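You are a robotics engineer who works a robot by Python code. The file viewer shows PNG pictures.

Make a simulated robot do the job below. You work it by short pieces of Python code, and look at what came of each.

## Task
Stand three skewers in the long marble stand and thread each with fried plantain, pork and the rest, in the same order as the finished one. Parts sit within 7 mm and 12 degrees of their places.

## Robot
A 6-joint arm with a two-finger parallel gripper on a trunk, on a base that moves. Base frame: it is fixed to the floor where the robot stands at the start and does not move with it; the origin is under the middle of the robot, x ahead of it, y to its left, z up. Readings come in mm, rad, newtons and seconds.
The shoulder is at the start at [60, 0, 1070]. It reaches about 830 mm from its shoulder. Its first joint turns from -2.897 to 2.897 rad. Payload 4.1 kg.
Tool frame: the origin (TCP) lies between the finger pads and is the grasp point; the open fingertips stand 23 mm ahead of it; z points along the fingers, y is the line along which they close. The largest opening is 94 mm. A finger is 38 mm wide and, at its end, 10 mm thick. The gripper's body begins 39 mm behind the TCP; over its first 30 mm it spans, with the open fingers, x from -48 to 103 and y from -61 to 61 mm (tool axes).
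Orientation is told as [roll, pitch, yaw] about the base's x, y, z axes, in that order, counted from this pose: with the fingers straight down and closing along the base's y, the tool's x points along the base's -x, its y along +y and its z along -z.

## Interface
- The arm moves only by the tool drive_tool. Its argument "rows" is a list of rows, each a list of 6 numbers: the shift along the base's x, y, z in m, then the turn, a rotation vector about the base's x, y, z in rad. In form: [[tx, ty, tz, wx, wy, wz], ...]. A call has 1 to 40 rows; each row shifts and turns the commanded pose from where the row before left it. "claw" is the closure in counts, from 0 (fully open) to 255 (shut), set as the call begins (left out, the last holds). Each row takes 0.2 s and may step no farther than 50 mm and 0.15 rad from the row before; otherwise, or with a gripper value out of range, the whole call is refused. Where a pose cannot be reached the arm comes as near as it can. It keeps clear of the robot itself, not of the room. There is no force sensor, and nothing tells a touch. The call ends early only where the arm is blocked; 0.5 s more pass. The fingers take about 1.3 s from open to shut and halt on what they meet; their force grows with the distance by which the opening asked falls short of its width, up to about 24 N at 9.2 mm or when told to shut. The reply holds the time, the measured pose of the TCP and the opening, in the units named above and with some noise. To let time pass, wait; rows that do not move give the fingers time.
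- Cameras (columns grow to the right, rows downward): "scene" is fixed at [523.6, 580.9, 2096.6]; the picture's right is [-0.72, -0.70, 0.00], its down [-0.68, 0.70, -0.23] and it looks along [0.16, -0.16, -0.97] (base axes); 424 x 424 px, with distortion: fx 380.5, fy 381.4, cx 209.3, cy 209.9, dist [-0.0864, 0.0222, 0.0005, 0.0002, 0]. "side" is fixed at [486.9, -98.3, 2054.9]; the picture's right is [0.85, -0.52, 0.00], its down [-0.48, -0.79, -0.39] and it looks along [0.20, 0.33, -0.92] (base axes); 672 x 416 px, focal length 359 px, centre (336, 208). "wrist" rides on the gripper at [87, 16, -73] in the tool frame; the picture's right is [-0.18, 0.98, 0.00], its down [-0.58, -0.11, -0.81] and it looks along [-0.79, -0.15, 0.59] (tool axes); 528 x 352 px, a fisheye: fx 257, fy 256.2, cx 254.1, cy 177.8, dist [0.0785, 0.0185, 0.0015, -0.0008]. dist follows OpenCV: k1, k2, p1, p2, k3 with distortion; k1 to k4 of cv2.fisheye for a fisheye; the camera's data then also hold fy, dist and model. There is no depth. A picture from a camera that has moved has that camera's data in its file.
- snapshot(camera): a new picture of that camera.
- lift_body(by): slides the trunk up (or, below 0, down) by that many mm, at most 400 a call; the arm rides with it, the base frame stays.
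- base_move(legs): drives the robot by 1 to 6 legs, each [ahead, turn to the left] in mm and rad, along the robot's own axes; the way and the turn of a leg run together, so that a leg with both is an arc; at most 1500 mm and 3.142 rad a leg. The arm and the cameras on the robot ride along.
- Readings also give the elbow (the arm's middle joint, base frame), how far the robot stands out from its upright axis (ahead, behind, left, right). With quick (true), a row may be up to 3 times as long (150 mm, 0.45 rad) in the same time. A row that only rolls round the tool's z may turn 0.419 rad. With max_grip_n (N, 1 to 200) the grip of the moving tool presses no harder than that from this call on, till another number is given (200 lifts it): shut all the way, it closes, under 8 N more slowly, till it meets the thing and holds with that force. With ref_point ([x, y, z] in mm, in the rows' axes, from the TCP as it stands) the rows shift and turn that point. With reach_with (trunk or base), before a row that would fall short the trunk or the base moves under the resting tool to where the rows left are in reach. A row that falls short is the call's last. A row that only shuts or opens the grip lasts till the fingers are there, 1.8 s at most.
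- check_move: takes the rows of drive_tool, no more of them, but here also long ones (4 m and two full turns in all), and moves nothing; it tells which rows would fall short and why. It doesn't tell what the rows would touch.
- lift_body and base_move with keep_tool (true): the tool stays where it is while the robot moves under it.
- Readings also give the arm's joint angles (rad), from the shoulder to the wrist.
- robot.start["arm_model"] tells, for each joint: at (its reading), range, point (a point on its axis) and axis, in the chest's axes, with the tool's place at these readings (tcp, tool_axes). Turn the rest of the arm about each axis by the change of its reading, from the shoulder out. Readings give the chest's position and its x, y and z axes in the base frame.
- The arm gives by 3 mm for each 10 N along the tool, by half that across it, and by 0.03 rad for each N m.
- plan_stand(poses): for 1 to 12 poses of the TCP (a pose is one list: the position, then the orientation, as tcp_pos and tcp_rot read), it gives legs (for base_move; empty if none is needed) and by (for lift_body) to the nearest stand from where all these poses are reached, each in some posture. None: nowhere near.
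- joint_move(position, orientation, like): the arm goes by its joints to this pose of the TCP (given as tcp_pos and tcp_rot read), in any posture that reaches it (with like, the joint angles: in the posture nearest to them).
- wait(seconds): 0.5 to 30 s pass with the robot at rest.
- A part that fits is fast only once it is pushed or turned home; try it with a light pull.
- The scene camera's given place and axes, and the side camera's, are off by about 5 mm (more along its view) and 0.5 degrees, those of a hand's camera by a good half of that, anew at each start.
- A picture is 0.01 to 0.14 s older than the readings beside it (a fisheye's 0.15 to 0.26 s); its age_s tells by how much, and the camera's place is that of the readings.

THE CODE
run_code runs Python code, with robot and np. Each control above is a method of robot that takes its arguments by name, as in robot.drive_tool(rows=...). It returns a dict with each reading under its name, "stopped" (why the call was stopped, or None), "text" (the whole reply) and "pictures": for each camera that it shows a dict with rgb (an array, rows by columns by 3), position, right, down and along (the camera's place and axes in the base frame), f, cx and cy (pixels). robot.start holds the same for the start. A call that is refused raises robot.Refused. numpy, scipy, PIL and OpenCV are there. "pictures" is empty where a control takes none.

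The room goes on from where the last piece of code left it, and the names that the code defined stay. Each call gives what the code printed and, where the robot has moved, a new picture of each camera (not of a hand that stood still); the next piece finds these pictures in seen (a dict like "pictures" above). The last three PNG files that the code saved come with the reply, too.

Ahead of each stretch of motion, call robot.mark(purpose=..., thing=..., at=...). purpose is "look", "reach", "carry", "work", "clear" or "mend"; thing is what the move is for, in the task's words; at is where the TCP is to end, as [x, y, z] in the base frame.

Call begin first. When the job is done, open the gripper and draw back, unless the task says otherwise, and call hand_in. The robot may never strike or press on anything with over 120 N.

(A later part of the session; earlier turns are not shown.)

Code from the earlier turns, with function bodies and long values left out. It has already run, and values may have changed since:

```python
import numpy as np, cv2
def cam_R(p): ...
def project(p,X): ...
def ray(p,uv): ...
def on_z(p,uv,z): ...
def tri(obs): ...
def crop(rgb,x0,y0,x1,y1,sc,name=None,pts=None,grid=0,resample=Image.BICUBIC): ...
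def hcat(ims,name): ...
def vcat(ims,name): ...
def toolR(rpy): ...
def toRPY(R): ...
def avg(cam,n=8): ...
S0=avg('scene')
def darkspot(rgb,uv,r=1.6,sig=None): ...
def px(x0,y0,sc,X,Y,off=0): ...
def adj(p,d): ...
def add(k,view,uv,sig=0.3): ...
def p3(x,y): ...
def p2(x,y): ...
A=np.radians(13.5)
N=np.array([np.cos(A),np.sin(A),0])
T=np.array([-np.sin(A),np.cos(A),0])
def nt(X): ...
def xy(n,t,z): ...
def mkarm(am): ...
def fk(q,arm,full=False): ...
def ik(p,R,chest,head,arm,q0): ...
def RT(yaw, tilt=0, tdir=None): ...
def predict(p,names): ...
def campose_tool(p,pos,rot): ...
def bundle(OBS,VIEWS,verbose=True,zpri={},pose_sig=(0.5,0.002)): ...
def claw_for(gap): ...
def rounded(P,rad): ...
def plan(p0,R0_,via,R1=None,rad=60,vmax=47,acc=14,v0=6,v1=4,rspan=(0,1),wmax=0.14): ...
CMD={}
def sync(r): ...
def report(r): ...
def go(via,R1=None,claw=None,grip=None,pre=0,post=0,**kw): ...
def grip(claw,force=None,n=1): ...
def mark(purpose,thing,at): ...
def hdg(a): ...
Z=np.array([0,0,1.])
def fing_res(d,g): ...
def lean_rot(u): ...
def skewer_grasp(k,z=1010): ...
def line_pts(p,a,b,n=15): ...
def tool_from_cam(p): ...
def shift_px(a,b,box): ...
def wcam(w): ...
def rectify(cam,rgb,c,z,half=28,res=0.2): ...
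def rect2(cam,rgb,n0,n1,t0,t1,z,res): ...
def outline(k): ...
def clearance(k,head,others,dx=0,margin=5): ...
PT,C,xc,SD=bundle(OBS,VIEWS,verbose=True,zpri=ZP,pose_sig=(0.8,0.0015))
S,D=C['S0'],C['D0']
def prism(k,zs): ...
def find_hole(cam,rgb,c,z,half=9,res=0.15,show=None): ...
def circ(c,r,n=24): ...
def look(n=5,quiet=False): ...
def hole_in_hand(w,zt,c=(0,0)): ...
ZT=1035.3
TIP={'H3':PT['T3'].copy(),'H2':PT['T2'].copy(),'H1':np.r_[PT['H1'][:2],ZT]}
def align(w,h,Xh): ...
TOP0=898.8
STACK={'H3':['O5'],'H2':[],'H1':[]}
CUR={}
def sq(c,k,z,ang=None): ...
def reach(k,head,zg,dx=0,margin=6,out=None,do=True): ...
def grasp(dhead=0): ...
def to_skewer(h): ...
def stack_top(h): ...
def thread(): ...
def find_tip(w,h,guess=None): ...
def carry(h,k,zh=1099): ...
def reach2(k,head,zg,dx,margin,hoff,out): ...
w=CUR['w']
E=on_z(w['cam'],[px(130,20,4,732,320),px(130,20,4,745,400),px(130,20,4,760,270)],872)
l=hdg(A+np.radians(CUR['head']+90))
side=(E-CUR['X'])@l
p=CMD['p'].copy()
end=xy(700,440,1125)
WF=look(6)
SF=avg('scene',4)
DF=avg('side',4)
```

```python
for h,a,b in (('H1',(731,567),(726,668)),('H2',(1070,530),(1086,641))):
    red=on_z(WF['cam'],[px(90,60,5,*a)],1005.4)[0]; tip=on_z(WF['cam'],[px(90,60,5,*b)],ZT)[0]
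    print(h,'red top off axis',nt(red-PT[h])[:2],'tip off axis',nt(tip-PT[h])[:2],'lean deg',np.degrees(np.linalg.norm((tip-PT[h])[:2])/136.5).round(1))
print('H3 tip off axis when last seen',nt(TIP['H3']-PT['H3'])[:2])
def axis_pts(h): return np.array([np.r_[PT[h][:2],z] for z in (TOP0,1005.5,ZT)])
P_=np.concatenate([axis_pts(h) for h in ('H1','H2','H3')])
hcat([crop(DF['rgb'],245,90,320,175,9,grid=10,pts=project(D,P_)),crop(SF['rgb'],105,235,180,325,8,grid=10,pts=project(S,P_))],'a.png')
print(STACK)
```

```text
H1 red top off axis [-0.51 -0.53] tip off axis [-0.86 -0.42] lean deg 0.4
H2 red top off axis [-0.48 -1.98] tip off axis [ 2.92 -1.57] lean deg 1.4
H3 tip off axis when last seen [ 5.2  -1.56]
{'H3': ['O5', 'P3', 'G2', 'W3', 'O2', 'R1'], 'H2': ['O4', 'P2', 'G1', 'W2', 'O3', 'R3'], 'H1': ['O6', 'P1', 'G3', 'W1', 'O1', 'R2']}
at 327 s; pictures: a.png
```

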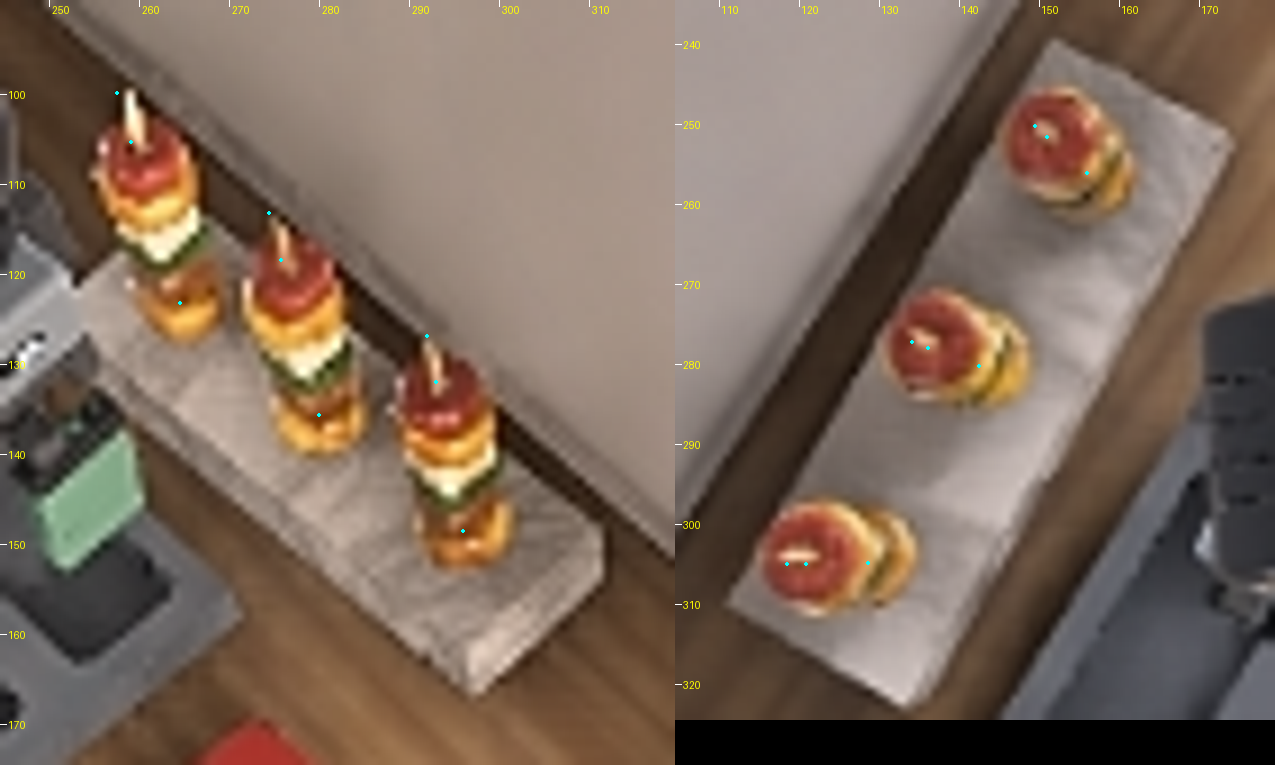

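Request:
hand_in()

```text
Handed in.
```

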